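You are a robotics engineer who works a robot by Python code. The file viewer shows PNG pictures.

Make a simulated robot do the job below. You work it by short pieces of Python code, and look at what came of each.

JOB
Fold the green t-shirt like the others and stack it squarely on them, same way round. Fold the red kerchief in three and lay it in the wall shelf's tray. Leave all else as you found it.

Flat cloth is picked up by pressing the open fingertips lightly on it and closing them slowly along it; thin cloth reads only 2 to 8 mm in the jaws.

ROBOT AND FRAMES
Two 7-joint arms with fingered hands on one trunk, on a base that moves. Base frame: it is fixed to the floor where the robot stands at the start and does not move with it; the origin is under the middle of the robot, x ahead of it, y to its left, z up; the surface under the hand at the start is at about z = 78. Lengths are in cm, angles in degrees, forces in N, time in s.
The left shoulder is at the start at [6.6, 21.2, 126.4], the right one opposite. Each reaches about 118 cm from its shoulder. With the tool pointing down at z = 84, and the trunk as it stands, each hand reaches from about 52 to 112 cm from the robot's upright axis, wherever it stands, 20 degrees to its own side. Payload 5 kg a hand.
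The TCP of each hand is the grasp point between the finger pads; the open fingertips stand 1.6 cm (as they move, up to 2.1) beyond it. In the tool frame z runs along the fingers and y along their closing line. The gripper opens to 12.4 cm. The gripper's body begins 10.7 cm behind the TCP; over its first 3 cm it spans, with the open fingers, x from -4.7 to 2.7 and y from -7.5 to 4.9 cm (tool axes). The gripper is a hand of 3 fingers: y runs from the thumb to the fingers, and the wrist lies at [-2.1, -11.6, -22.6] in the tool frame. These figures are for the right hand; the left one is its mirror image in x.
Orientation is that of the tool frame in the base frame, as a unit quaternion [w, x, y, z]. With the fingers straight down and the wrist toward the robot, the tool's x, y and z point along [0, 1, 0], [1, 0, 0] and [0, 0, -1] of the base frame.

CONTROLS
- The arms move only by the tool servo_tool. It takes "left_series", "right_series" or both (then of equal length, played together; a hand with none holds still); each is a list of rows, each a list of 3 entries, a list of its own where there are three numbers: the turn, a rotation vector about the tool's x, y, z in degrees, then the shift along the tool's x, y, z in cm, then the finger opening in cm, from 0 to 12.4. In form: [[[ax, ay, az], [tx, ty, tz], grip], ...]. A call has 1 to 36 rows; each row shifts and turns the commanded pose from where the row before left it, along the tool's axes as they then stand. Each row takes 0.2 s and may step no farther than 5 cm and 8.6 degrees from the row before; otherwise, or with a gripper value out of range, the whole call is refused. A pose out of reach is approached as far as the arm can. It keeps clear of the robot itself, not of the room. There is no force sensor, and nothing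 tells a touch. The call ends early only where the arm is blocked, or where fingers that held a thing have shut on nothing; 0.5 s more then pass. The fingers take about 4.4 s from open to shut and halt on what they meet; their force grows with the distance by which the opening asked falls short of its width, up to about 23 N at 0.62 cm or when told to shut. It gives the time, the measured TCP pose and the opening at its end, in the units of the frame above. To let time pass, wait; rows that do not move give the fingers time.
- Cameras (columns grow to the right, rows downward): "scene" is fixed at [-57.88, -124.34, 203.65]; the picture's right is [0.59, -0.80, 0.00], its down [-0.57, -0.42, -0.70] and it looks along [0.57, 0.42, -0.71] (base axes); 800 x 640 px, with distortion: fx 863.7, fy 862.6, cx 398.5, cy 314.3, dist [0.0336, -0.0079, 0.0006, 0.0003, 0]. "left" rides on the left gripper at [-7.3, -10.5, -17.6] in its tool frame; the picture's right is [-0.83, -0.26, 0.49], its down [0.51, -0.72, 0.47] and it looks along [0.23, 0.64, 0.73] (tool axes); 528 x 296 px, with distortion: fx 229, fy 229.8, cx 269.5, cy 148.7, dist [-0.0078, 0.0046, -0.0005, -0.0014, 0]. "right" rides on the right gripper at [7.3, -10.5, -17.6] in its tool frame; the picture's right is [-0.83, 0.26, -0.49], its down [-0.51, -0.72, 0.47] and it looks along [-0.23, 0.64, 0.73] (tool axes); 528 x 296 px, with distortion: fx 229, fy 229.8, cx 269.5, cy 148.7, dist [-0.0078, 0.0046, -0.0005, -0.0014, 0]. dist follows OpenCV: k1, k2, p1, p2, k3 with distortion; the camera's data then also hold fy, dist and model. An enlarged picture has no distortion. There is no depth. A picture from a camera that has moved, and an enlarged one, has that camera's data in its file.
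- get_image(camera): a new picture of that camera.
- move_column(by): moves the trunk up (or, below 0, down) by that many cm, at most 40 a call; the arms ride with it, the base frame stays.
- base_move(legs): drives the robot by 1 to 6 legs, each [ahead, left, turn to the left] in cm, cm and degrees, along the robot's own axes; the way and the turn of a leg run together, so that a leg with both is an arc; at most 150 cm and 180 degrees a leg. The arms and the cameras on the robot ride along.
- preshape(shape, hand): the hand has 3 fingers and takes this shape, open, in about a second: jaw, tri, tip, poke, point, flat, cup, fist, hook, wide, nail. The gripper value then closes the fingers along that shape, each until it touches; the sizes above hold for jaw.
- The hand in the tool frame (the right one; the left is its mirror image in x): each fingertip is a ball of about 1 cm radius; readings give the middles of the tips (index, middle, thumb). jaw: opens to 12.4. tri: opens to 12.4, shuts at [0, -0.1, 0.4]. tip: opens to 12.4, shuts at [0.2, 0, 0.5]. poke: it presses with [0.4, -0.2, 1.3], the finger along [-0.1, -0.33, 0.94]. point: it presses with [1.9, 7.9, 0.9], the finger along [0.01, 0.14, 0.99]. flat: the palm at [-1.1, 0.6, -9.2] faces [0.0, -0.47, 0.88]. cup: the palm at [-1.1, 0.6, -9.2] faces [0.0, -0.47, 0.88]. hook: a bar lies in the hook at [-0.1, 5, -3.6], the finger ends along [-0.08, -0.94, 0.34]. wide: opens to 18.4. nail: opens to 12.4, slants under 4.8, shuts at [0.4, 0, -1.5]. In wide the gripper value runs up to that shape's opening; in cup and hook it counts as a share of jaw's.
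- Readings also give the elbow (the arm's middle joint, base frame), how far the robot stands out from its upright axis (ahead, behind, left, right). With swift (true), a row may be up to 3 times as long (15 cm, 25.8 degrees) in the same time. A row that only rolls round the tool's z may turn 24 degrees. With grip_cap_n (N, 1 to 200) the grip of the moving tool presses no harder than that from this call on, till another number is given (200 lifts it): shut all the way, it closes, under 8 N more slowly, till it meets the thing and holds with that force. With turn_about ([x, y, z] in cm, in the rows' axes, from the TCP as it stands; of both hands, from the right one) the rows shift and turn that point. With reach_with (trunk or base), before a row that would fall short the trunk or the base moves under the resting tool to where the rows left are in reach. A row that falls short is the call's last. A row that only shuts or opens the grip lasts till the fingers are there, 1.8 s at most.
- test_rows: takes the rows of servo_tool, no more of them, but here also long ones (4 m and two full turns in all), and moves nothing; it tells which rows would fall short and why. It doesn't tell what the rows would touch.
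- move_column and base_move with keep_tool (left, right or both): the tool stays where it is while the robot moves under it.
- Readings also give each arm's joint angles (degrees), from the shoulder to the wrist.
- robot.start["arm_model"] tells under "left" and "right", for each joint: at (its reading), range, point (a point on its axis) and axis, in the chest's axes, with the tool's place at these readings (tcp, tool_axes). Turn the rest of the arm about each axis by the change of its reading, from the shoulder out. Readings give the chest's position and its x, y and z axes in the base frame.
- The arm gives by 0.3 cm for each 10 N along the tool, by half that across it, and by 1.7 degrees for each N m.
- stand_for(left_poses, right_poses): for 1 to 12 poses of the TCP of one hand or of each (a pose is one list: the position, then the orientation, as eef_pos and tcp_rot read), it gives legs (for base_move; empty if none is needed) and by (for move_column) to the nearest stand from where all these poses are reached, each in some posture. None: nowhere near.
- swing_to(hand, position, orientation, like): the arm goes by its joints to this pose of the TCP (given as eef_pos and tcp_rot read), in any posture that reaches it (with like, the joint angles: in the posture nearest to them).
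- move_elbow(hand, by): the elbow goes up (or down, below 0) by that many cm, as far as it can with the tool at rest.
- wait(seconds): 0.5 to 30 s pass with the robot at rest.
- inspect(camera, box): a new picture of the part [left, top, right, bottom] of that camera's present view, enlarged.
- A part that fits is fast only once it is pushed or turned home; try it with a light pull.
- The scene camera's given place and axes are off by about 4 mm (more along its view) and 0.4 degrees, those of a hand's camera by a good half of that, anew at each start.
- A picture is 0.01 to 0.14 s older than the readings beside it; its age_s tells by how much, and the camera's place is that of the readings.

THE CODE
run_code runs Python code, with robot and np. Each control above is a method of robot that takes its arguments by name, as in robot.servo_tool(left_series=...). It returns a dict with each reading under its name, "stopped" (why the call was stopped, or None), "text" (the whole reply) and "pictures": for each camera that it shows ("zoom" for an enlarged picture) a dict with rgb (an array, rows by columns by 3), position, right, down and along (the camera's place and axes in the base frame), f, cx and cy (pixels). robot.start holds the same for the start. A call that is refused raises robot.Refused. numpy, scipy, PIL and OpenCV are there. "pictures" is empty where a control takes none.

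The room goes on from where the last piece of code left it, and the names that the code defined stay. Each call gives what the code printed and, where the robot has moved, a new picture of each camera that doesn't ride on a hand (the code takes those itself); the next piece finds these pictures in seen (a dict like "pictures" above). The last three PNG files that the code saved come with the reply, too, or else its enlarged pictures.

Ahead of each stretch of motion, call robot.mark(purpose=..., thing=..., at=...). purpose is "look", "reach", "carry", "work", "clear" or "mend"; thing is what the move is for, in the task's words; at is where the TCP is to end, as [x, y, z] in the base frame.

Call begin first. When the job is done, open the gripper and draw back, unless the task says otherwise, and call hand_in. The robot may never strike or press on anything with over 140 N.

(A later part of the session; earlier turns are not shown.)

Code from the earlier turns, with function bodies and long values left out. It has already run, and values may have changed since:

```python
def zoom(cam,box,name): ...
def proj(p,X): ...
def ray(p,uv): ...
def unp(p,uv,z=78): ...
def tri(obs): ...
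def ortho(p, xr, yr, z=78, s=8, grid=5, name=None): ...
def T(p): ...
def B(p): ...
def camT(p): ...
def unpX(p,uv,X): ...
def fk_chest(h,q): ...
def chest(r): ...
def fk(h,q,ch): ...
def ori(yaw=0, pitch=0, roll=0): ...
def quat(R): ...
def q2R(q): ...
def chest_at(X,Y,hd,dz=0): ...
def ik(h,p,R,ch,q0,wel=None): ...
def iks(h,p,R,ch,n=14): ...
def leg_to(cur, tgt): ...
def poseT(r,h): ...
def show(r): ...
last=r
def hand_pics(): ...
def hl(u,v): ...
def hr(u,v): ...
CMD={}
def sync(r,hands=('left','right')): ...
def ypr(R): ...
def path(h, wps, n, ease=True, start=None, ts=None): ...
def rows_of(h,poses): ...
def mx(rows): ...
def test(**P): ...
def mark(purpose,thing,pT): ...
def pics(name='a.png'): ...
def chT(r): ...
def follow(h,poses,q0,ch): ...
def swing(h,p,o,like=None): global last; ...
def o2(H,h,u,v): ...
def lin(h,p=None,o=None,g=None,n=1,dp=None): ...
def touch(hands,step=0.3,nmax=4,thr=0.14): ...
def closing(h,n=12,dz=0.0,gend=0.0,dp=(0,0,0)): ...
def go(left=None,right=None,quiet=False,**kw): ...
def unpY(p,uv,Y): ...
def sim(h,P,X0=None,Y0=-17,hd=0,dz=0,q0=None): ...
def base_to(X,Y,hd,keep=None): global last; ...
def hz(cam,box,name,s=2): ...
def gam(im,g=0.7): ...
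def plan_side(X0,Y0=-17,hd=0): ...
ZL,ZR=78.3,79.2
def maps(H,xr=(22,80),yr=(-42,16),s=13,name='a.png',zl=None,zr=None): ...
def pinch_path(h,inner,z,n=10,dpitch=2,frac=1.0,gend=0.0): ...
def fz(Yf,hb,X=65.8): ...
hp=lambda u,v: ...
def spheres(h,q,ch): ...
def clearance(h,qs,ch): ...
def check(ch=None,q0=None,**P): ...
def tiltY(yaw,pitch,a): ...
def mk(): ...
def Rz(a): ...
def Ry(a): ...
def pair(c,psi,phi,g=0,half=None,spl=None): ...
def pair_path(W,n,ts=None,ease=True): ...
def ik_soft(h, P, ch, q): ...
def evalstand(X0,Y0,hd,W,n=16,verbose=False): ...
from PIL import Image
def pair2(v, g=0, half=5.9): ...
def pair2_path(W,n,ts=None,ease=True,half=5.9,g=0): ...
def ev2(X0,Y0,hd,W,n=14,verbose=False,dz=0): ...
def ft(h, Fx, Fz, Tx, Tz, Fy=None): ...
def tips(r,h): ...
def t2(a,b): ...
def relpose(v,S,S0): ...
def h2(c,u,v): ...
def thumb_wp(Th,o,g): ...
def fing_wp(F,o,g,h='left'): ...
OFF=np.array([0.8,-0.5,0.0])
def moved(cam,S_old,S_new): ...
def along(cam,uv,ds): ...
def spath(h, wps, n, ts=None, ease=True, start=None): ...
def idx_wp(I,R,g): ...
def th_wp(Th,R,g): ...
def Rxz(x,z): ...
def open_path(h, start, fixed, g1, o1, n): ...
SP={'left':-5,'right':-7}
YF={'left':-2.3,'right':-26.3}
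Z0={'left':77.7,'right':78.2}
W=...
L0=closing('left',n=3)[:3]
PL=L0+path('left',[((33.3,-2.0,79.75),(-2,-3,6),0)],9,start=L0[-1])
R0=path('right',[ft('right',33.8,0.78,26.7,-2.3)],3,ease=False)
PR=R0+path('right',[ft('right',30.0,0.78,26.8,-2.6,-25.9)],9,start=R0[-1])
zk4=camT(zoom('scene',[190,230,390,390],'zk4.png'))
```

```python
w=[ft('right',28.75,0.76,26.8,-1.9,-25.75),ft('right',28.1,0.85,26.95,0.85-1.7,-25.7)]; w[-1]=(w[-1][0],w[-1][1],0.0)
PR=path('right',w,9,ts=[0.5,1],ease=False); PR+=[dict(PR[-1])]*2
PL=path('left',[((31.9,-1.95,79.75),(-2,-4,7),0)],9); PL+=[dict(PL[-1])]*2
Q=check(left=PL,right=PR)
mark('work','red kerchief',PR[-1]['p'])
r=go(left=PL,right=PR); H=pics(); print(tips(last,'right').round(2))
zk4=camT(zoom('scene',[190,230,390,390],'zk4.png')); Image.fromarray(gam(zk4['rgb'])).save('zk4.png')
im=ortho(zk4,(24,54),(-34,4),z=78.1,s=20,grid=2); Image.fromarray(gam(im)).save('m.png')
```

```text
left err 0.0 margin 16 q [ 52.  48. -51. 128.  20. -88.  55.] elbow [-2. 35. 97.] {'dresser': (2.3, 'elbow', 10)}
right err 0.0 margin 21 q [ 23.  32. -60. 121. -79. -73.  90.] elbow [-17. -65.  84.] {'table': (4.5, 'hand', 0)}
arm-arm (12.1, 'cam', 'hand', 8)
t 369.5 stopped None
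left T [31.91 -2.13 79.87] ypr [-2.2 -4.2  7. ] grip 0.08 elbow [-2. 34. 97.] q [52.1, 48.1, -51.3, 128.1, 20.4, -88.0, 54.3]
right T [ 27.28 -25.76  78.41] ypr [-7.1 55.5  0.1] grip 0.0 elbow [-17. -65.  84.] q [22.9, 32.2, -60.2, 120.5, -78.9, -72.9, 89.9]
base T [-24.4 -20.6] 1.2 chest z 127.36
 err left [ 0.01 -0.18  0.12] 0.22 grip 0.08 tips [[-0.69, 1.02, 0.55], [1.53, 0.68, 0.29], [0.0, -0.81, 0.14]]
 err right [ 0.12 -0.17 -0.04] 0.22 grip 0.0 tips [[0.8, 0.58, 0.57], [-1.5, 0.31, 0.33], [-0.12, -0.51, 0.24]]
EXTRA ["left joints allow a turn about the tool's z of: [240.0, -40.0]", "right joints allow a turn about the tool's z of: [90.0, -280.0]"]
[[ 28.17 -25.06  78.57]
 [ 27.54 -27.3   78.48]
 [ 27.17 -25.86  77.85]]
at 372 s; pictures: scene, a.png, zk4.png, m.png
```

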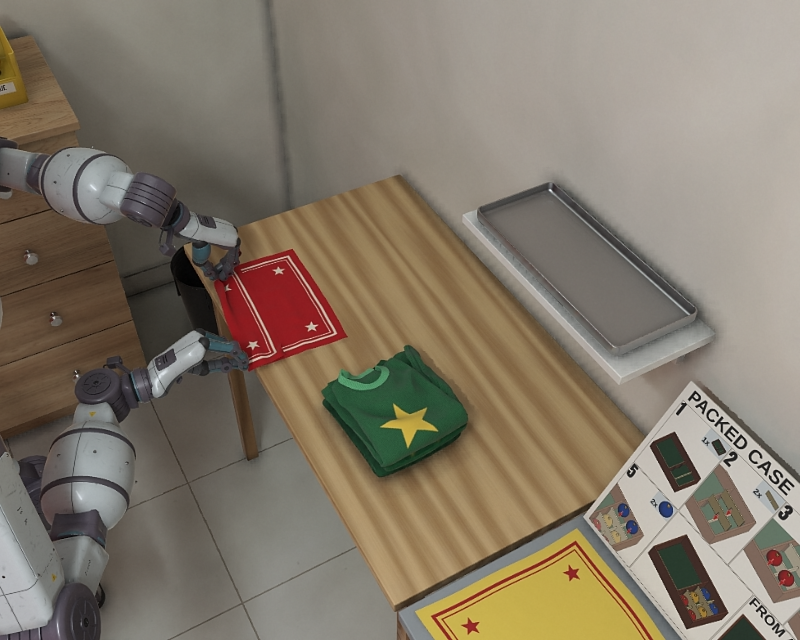

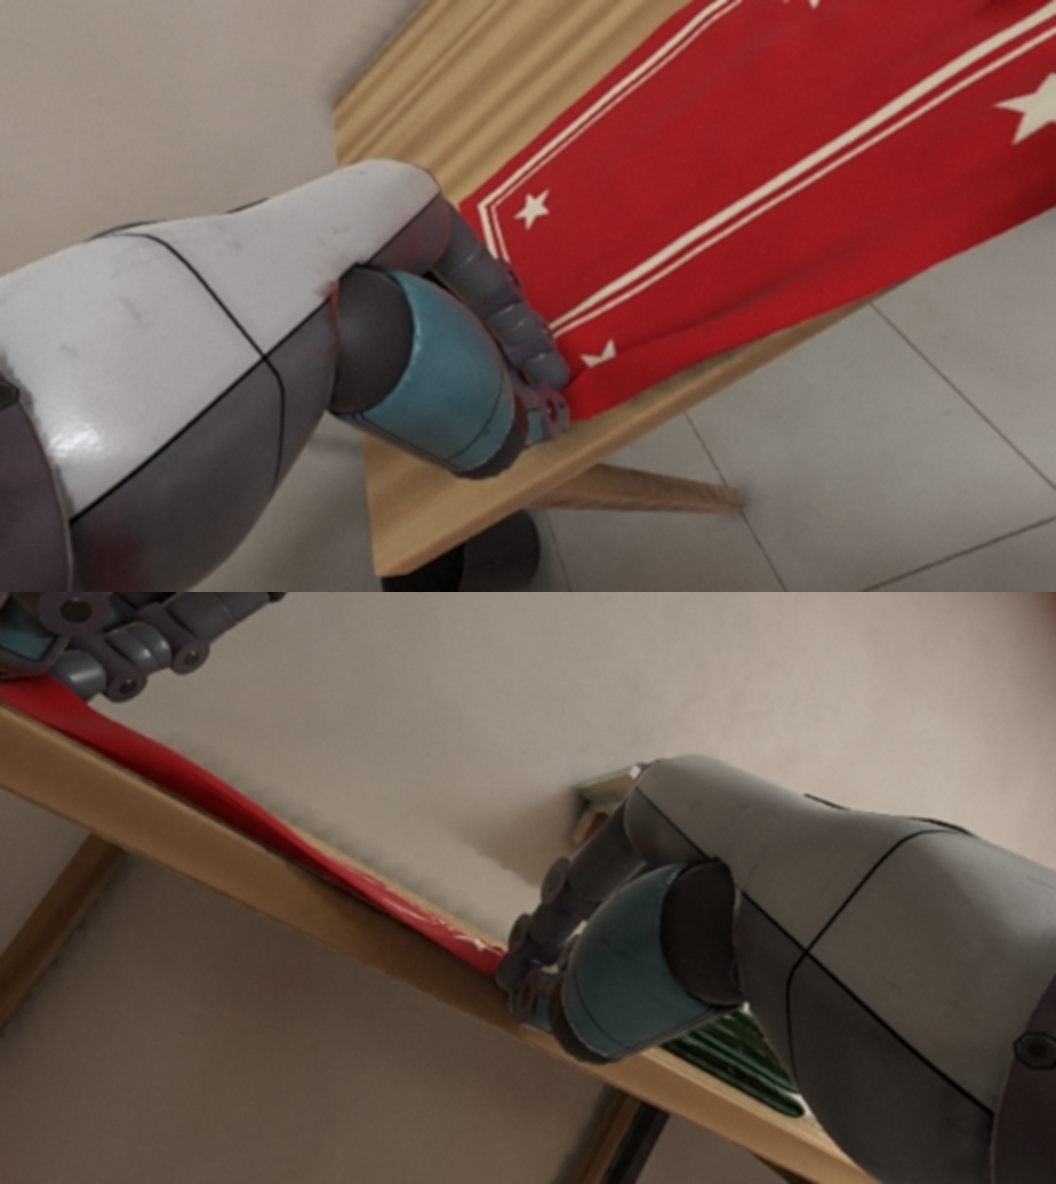

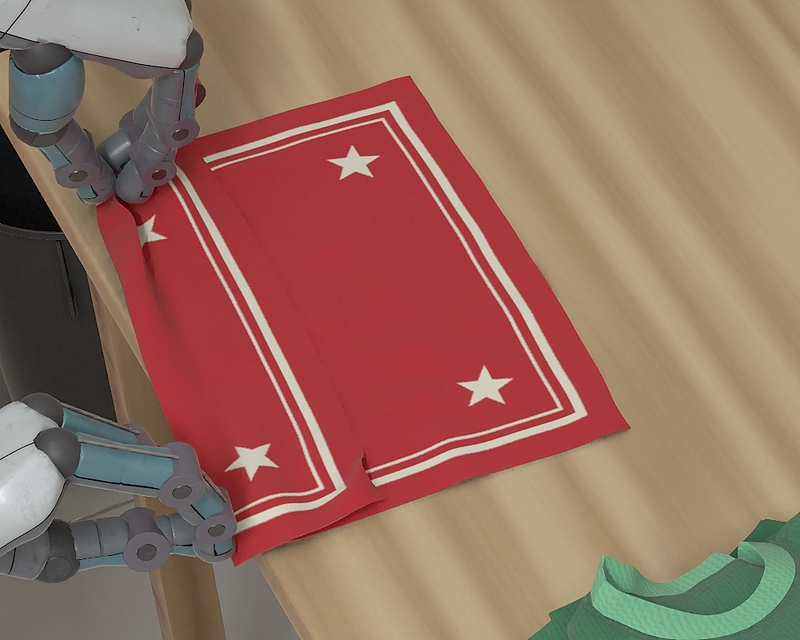

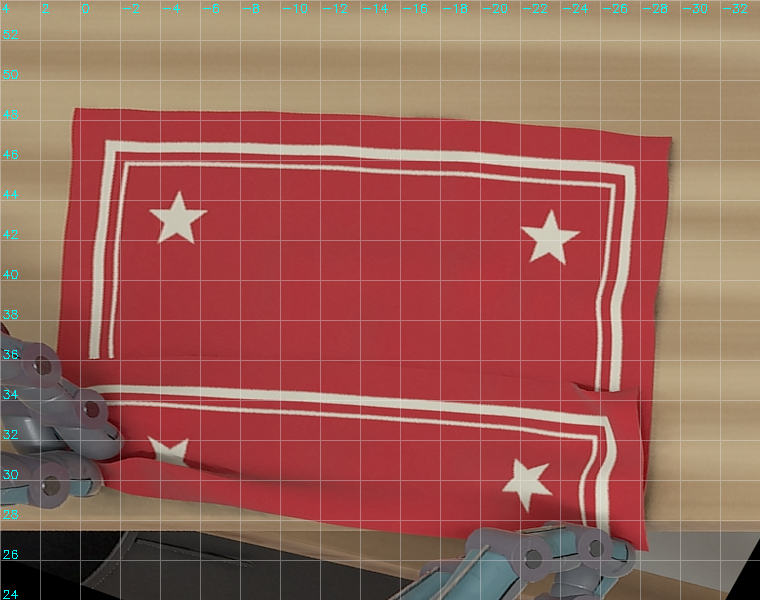

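```python
zr=hz('right',[225,160,310,225],'zr.png')
zk5=camT(zoom('scene',[205,335,285,399],'zk5.png')); Image.fromarray(gam(zk5['rgb'])).save('zk5.png')
zk6=camT(zoom('scene',[190,245,270,309],'zk6.png')); Image.fromarray(gam(zk6['rgb'])).save('zk6.png')
```

```text
at 377 s; pictures: zr.png, zk5.png, zk6.png
```

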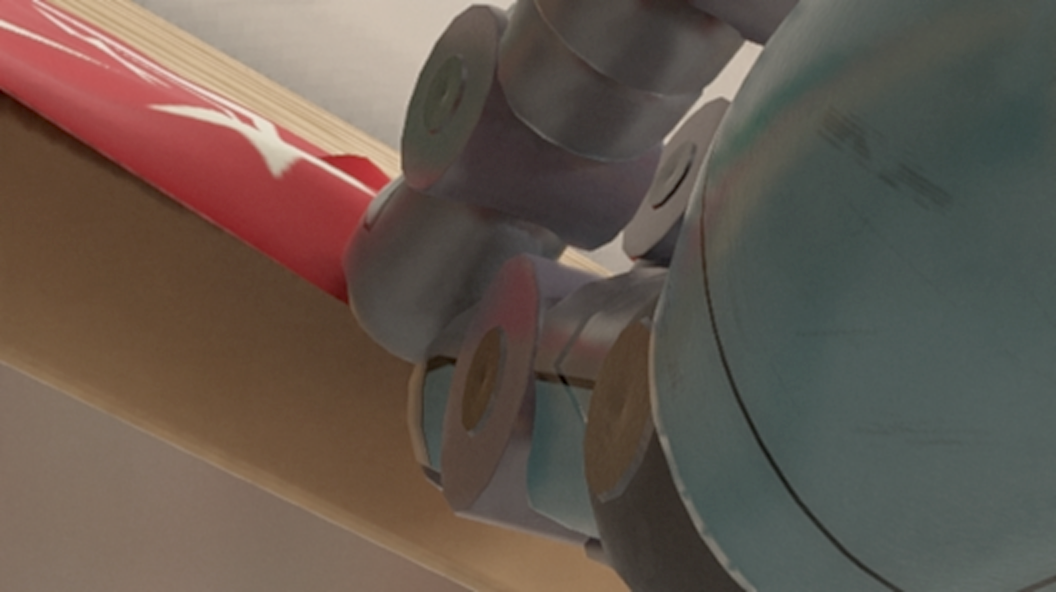

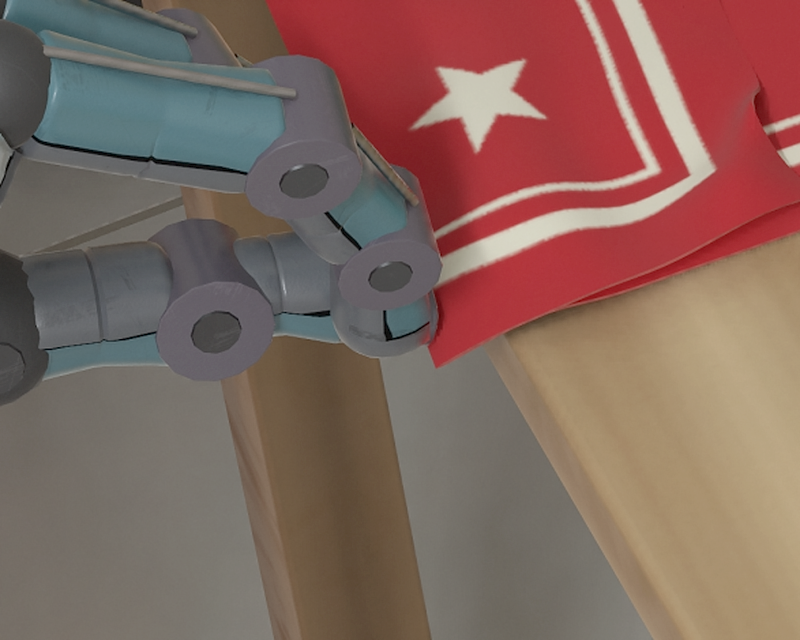

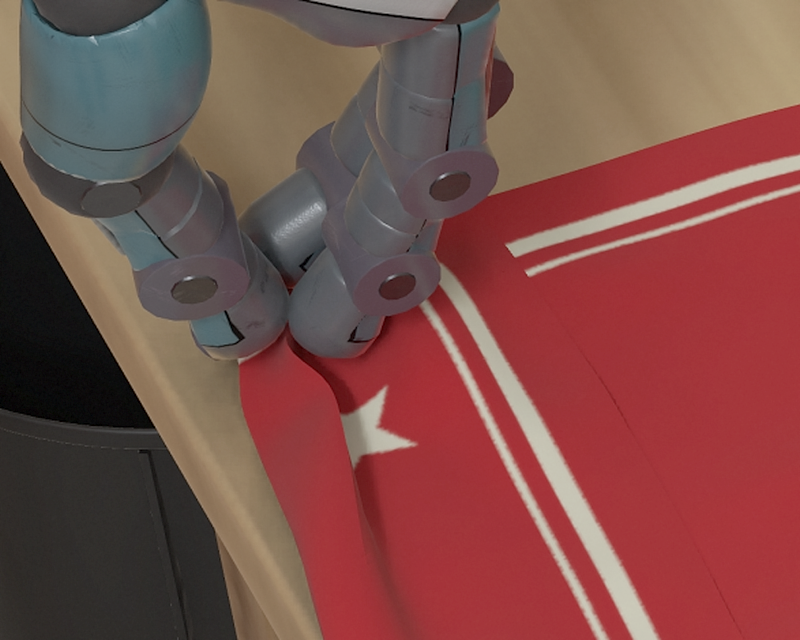

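```python
YF['right']=-25.9
W=[ft('right',27.6,2.9,26.0,-1.2),ft('right',31.2,2.7,26.5,-2.2),ft('right',31.9,1.5,26.6,-2.4),ft('right',31.9,0.76,26.7,-2.5)]
W[0]=(W[0][0],(-7,58,0),2.0)
R1=path('right',W,14,ts=[0.27,0.7,0.87,1],ease=False)
R2=path('right',[ft('right',29.35,0.76,26.8,-2.5,-25.6)],7,start=R1[-1])
L1=[dict(CMD['left'])]*14; L2=path('left',[((30.7,-1.85,79.75),(-2,-5,8),0)],7)
Q=check(left=L1+L2,right=R1+R2); r=test(left=L1+L2,right=R1+R2)
mark('mend','red kerchief',R2[-1]['p'])
r=go(left=L1+L2,right=R1+R2); H=pics(); print(tips(last,'right').round(2))
zk5=camT(zoom('scene',[195,320,305,408],'zk5.png')); Image.fromarray(gam(zk5['rgb'])).save('zk5.png')
```

```text
left err 0.0 margin 15 q [ 52.  48. -52. 129.  20. -90.  55.] elbow [-2. 35. 97.] {'dresser': (2.3, 'elbow', 20)}
right err 0.0 margin 16 q [ 23.  31. -59. 121. -74. -72.  87.] elbow [-17. -64.  84.] {'table': (4.1, 'hand', 13)}
arm-arm (9.9, 'cam', 'cam', 13)
{'left_series': (21, (np.float64(0.22), np.float64(0.26))), 'right_series': (21, (np.float64(0.49), np.float64(4.33)))}
every row is in reach
left fingertips at the last pose, as now bent (base frame): [[27.8, -15.4, 79.1], [28.5, -13.4, 79.7], [26.5, -14.1, 79.7]]
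right fingertips at the last pose, as now bent (base frame): [[15.9, -34.1, 77.6], [14.4, -36.2, 77.6], [14.6, -34.7, 77.1]]
t 386.6 stopped None
left T [30.7  -1.94 79.87] ypr [-1.8 -4.7  7.9] grip 0.08 elbow [-2. 35. 97.] q [51.8, 48.3, -51.6, 129.4, 20.0, -89.9, 54.9]
right T [ 27.69 -25.51  77.87] ypr [-6.8 52.2 -0. ] grip 1.98 elbow [-17. -64.  84.] q [22.4, 31.3, -58.2, 121.4, -74.7, -71.2, 86.8]
base T [-24.4 -20.6] 1.2 chest z 127.27
 err left [-0.   -0.09  0.12] 0.38 grip 0.08 tips [[-0.69, 1.02, 0.55], [1.53, 0.68, 0.29], [0.0, -0.81, 0.14]]
 err right [-0.04 -0.1   0.26] 0.47 grip 1.98 tips [[0.82, 1.34, 0.27], [-1.62, 1.4, 0.21], [0.26, -0.33, -0.18]]
EXTRA ["left joints allow a turn about the tool's z of: [250.0, -30.0]", "right joints allow a turn about the tool's z of: [90.0, -260.0]"]
[[ 28.81 -24.81  78.76]
 [ 28.52 -27.23  78.85]
 [ 27.38 -25.21  77.72]]
at 389 s; pictures: scene, a.png, zk5.png
```

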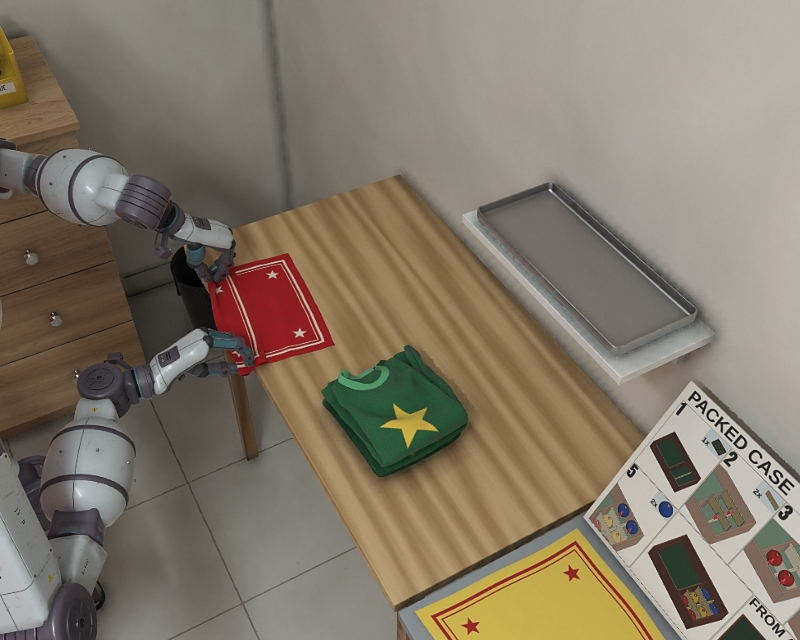

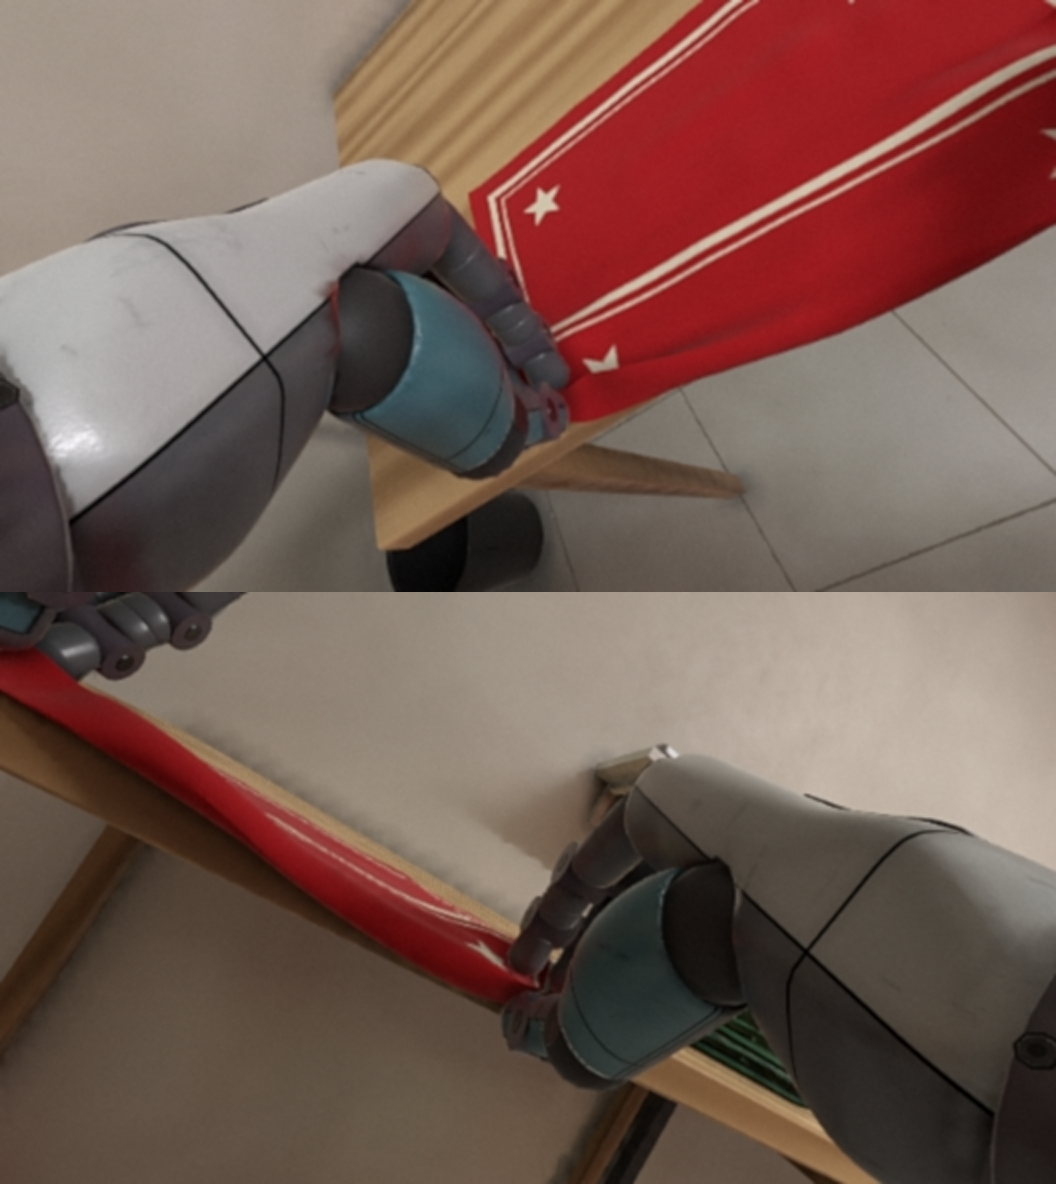

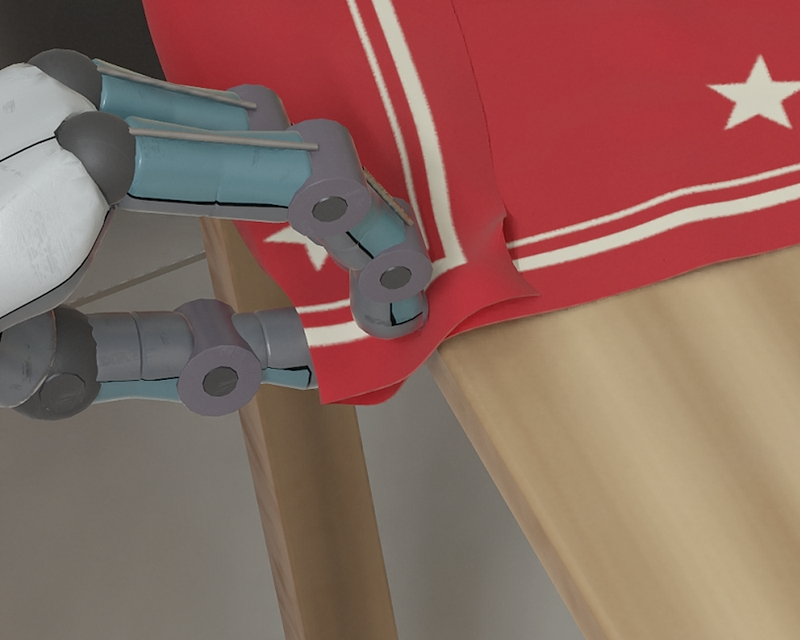

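```python
zk4=camT(zoom('scene',[190,230,390,390],'zk4.png'))
im=ortho(zk4,(22,52),(-34,4),z=78.1,s=20,grid=2); Image.fromarray(gam(im)).save('m.png')
print('A by left',np.round(unp(H['left'],(468/2,193/2),77.8),1))
```

```text
A by left [48.2 -1.4 77.8]
at 393 s; pictures: zk4.png, m.png
```

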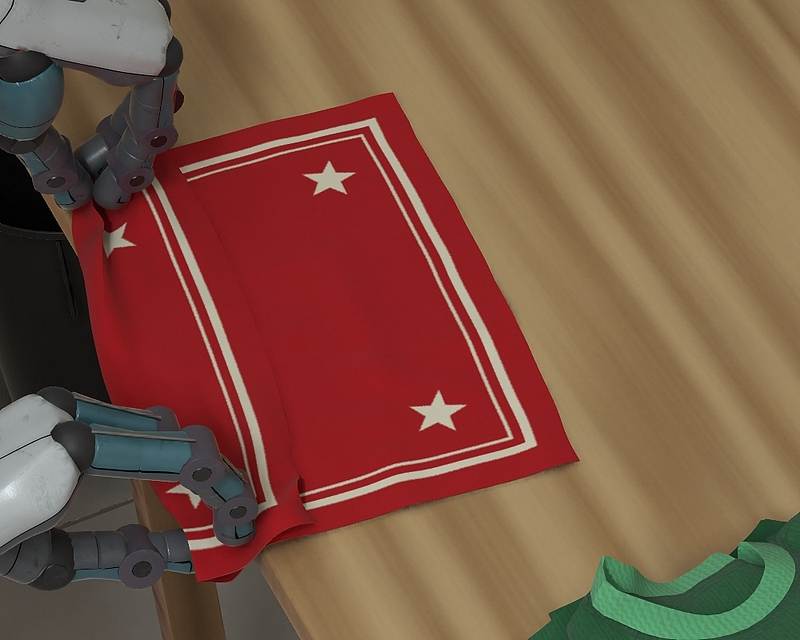

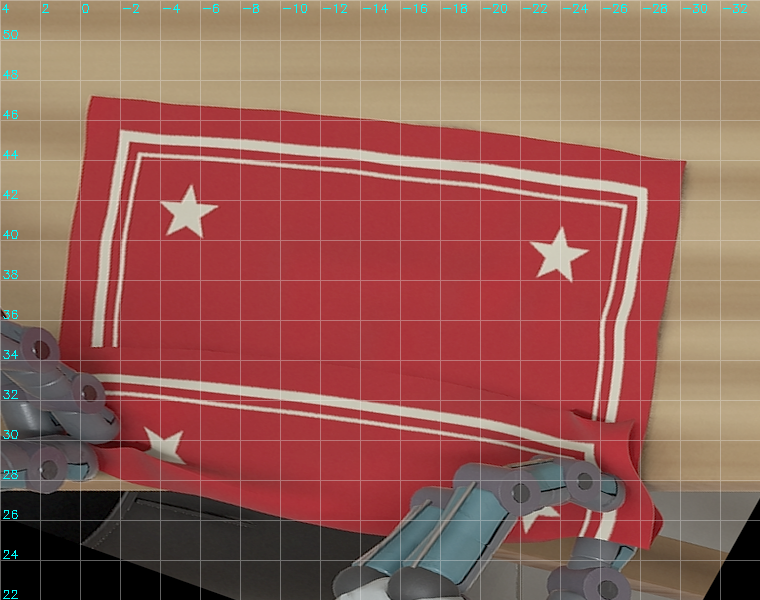

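```python
H=pics('a.png')
c=zoom('scene',[250,200,560,440],'b.png')
print(tips(last,'left'),tips(last,'right'))
```

```text
[[31.65069689 -2.56542071 79.14972612]
 [31.39980587 -0.39732471 79.73965276]
 [29.87974041 -1.90384311 79.79712724]] [[ 28.81365233 -24.81235989  78.76206322]
 [ 28.51554823 -27.23404017  78.84807824]
 [ 27.37739565 -25.20659613  77.71959282]]
at 398 s; pictures: a.png, b.png
```

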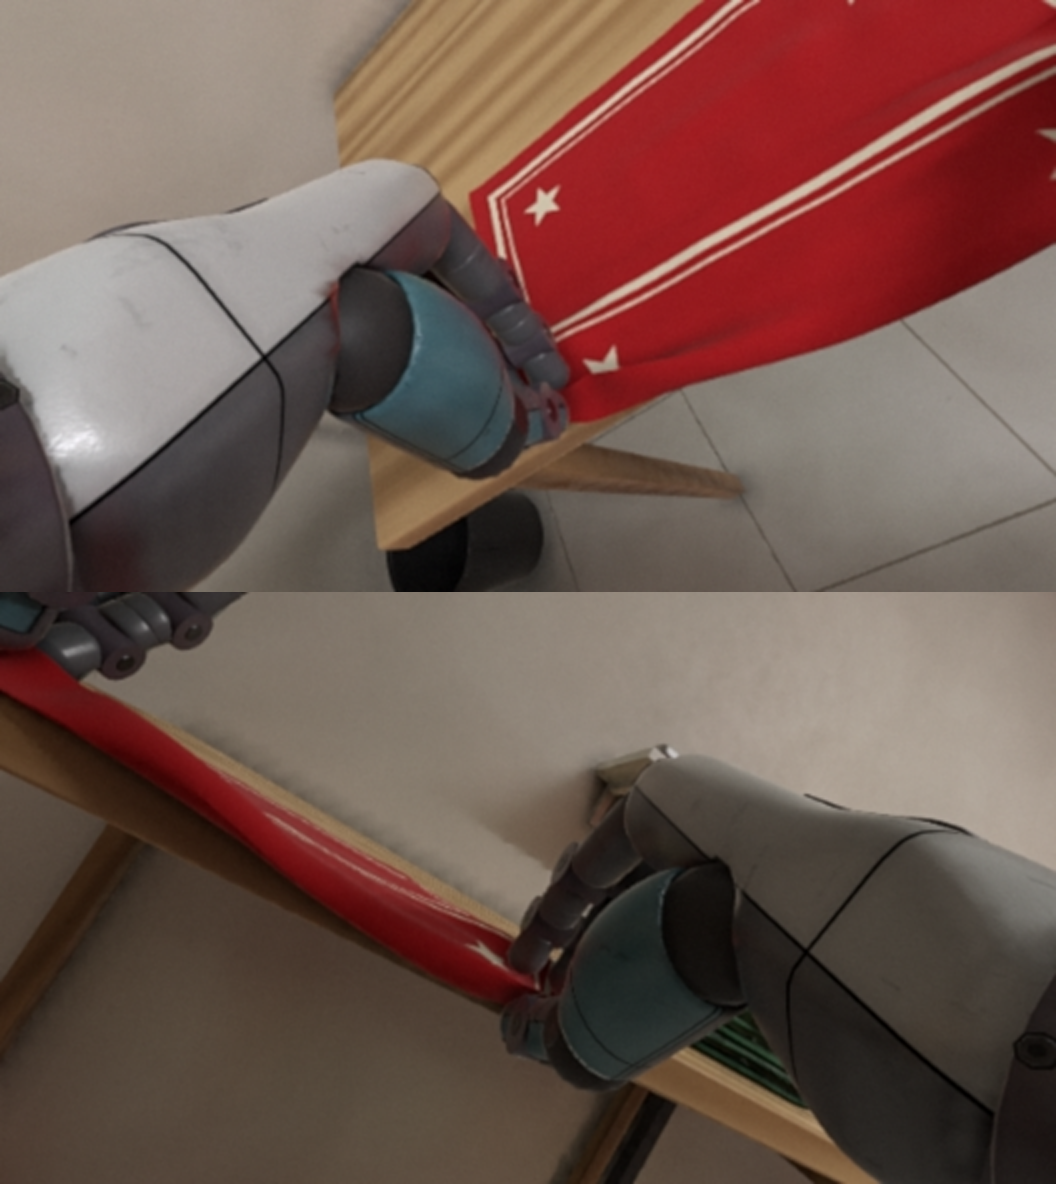

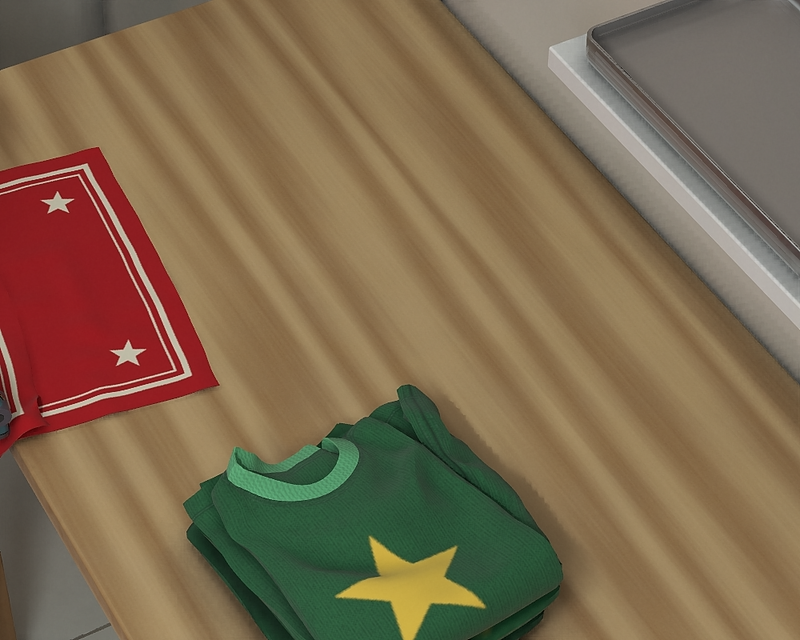

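```python
c=camT(zoom('scene',[130,215,370,407],'b.png'))
sc=camT(robot.get_image(camera='scene')['pictures']['scene'])
Image.fromarray(sc['rgb']).save('c.png')
im=ortho(c,(20,55),(-38,8),z=78.2,s=20,name='a.png')
print(ZL,ZR,OFF,SP,YF,Z0)
```

```text
78.3 79.2 [ 0.8 -0.5  0. ] {'left': -5, 'right': -7} {'left': -2.3, 'right': -25.9} {'left': 77.7, 'right': 78.2}
at 399 s; pictures: b.png, c.png, a.png
```

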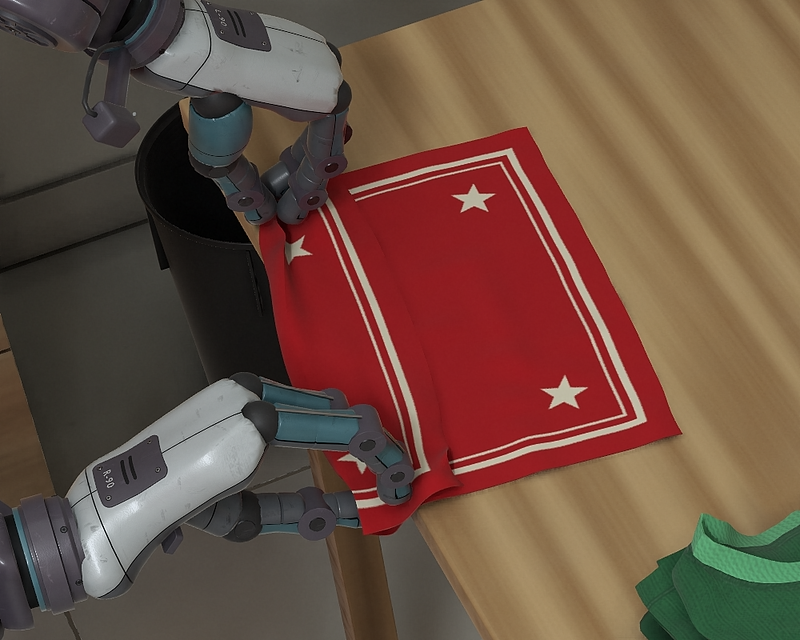

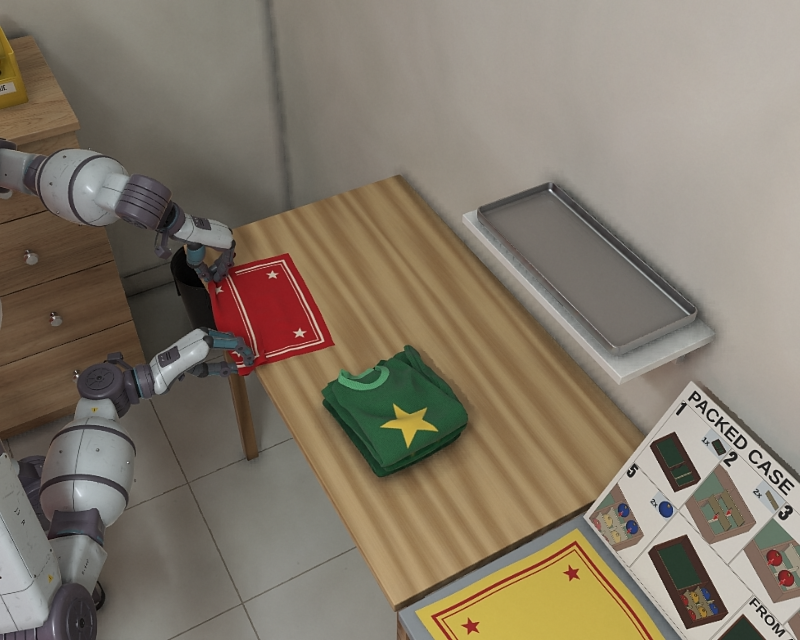

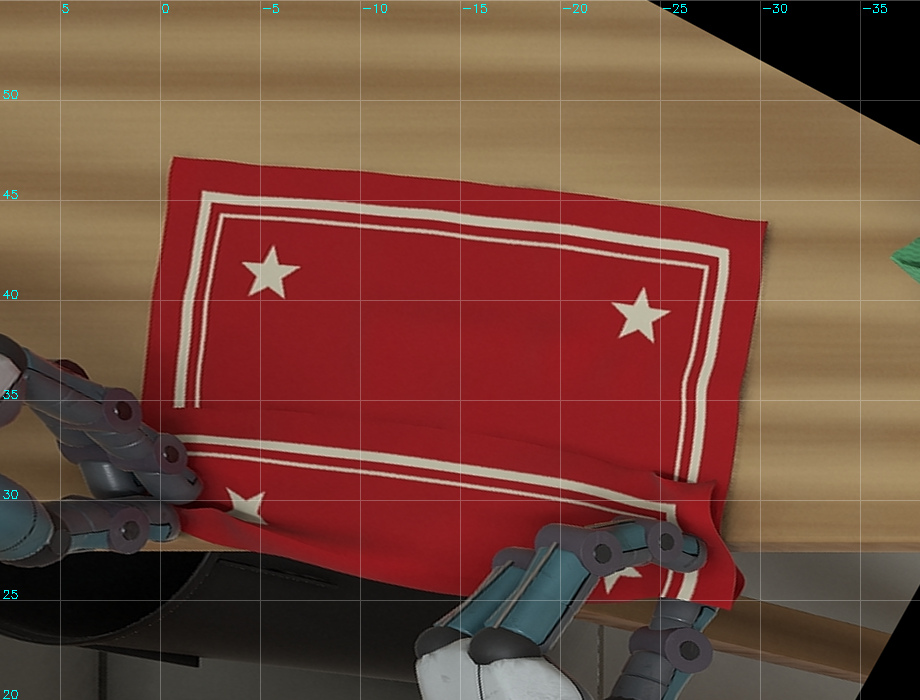

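```python
AK=np.radians(6.5)
def UV(p): return np.array([p[0]*np.cos(AK)-p[1]*np.sin(AK), p[0]*np.sin(AK)+p[1]*np.cos(AK), p[2] if len(p)>2 else 0])
def XY(u,v,z): return np.array([u*np.cos(AK)+v*np.sin(AK), -u*np.sin(AK)+v*np.cos(AK), z])
c=CMD['right']
cl=[]
for i in range(1,5):
    k=i/4
    cl.append(dict(p=c['p']+c['R']@np.array([0,0.4*k,0])+np.array([0,0,0.3*k]),R=c['R'],g=c['g']*(1-k)))
cl+= [dict(cl[-1])]*2
print(UV(cl[-1]['p']),UV(CMD['left']['p']))
ts=[0.45,1.0]
Lp=spath('left',[(XY(32.0,1.8,84.2),(-3,-5,8),0),(XY(37.2,2.1,88.0),(-5,-10,8),0)],12,ts=ts)
Rp=spath('right',[(XY(32.3,-22.15,82.2),(-7,36,3),0),(XY(37.2,-22.15,84.9),(-7,8,8),0)],12,ts=ts,start=cl[-1])
ts2=[0.3,0.65,1.0]
L2=spath('left',[(XY(39.6,2.2,86.5),(-6,-17,8),0),(XY(44.0,2.3,85.0),(-6,-23,8),0),(XY(47.0,2.4,81.0),(-6,-26,8),0)],12,ts=ts2,start=Lp[-1])
R2=spath('right',[(XY(38.6,-22.15,83.2),(-7,-8,10),0),(XY(41.2,-22.15,82.4),(-7,-22,10),0),(XY(43.4,-22.15,80.9),(-7,-30,10),0)],12,ts=ts2,start=Rp[-1])
Q=check(left=[CMD['left']]*len(cl)+Lp+L2,right=cl+Rp+R2)
test(left=[CMD['left']]*len(cl)+Lp+L2,right=cl+Rp+R2)
```

```text
[ 30.6689664  -22.10079161  78.2227025 ] [30.71208191  1.63723073 79.75      ]
left err 0.0 margin 13 q [ 72.  32. -51.  94.  41. -98.  35.] elbow [13. 24. 99.] {'table': (4.3, 'hand', 29), 'dresser': (2.3, 'elbow', 7)}
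right err 0.0 margin 9 q [  53.   19.  -27.  103.   35. -106.   44.] elbow [  7. -56.  88.] {'table': (3.6, 'hand', 29), 'stack': (4.4, 'ball', 29)}
arm-arm (5.2, 'cam', 'cam', 27)
{'left_series': (30, (np.float64(1.53), np.float64(2.03))), 'right_series': (30, (np.float64(1.03), np.float64(5.16)))}
every row is in reach
left fingertips at the last pose, as now bent (base frame): [[41.9, -22.9, 80.1], [42.7, -21.0, 80.7], [40.9, -21.7, 81.2]]
right fingertips at the last pose, as now bent (base frame): [[27.4, -41.0, 79.8], [26.1, -43.1, 79.5], [24.6, -40.6, 81.4]]
at 399 s; pictures: scene
```

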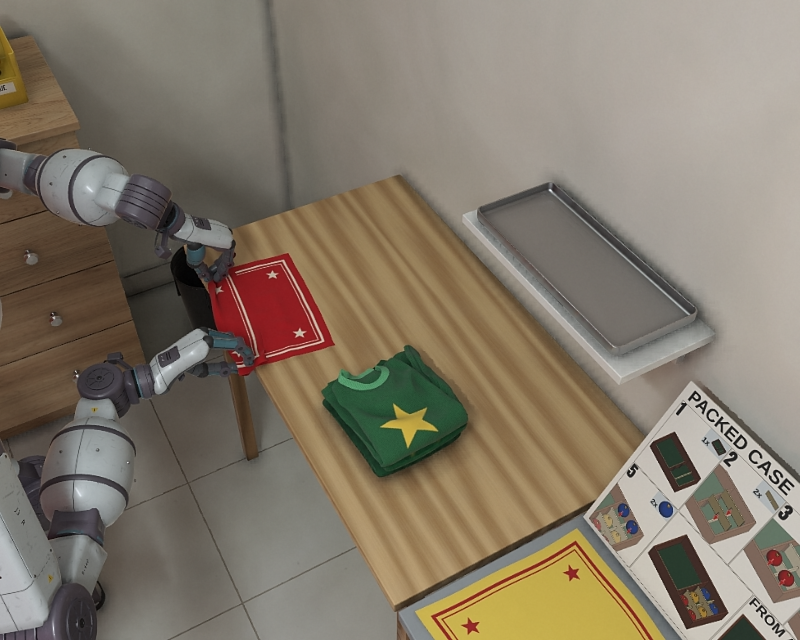

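```python
mark('work','red kerchief',Rp[-1]['p'])
r=go(left=[CMD['left']]*len(cl)+Lp,right=cl+Rp)
H=pics('a.png')
c=camT(zoom('scene',[130,185,370,377],'b.png'))
```

```text
t 403.2 stopped None
left T [37.22 -2.23 88.09] ypr [-4.8 -9.9  8.1] grip 0.08 elbow [  5.  32. 100.] q [63.7, 43.6, -47.6, 123.1, 34.2, -97.9, 46.4]
right T [ 34.49 -26.31  84.82] ypr [-7.1  8.   7.6] grip 0.14 elbow [ -4. -61.  85.] q [38.9, 26.5, -37.5, 131.4, -1.4, -91.5, 56.2]
base T [-24.4 -20.6] 1.2 chest z 127.26
 err left [ 0.02 -0.11  0.09] 0.22 grip 0.08 tips [[-0.69, 1.02, 0.55], [1.53, 0.68, 0.29], [0.0, -0.81, 0.14]]
 err right [ 0.04 -0.09 -0.08] 0.36 grip 0.14 tips [[0.92, 1.15, 0.44], [-1.65, 0.73, 0.29], [0.1, -0.66, 0.18]]
EXTRA ["left joints allow a turn about the tool's z of: [230.0, -100.0]", "right joints allow a turn about the tool's z of: [70.0, -270.0]"]
at 404 s; pictures: scene, a.png, b.png
```

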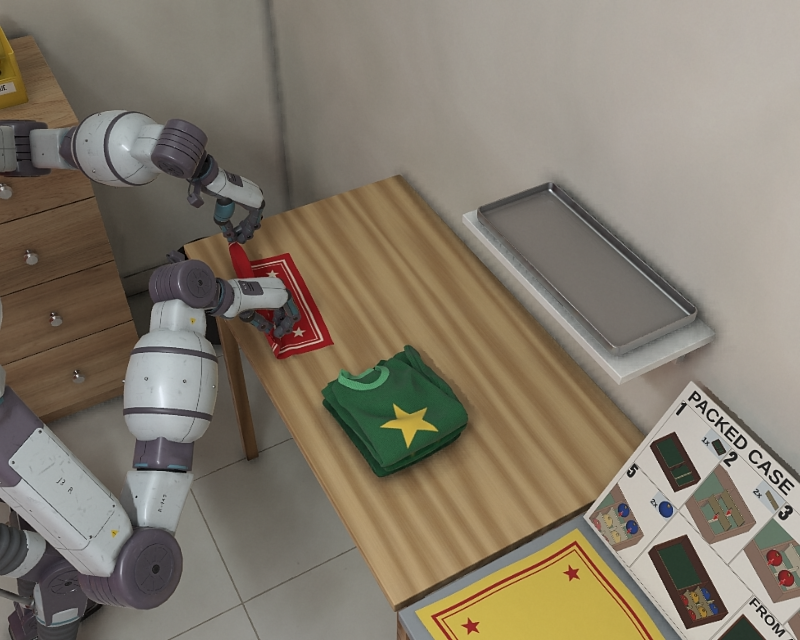

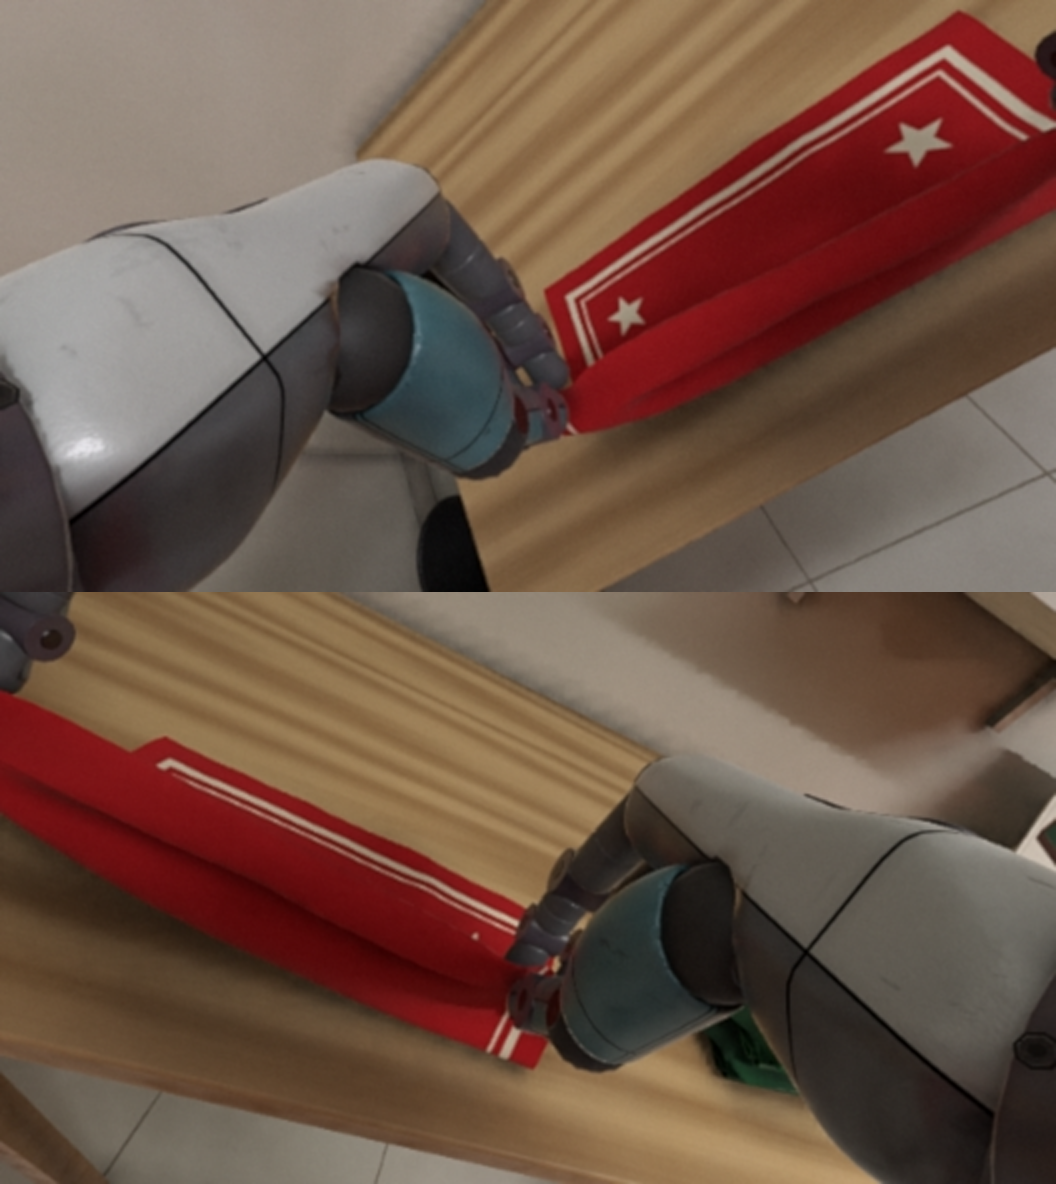

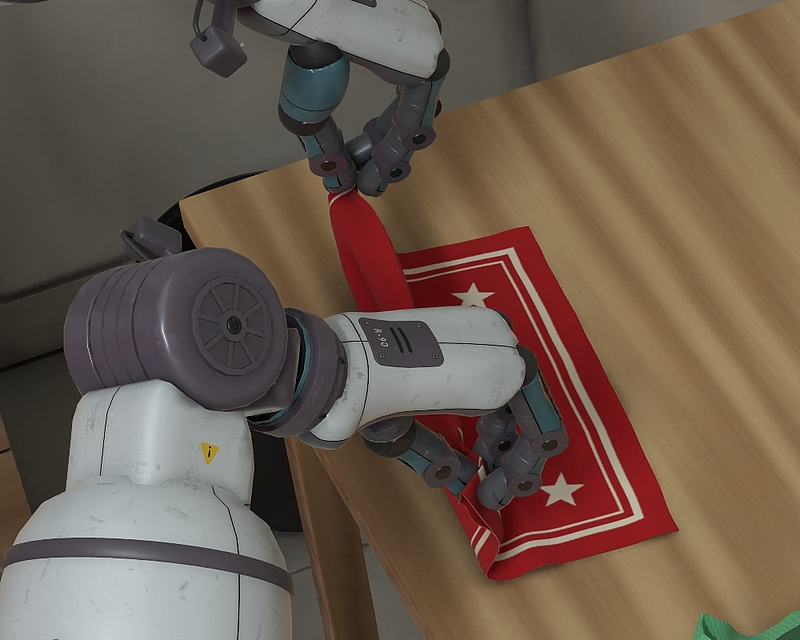

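```python
cz=camT(zoom('scene',[240,295,330,367],'a.png'))
z1=hz('left',[240,130,440,242],'b.png')
z2=hz('right',[130,120,330,250],'c.png')
```

```text
at 404 s; pictures: a.png, b.png, c.png
```

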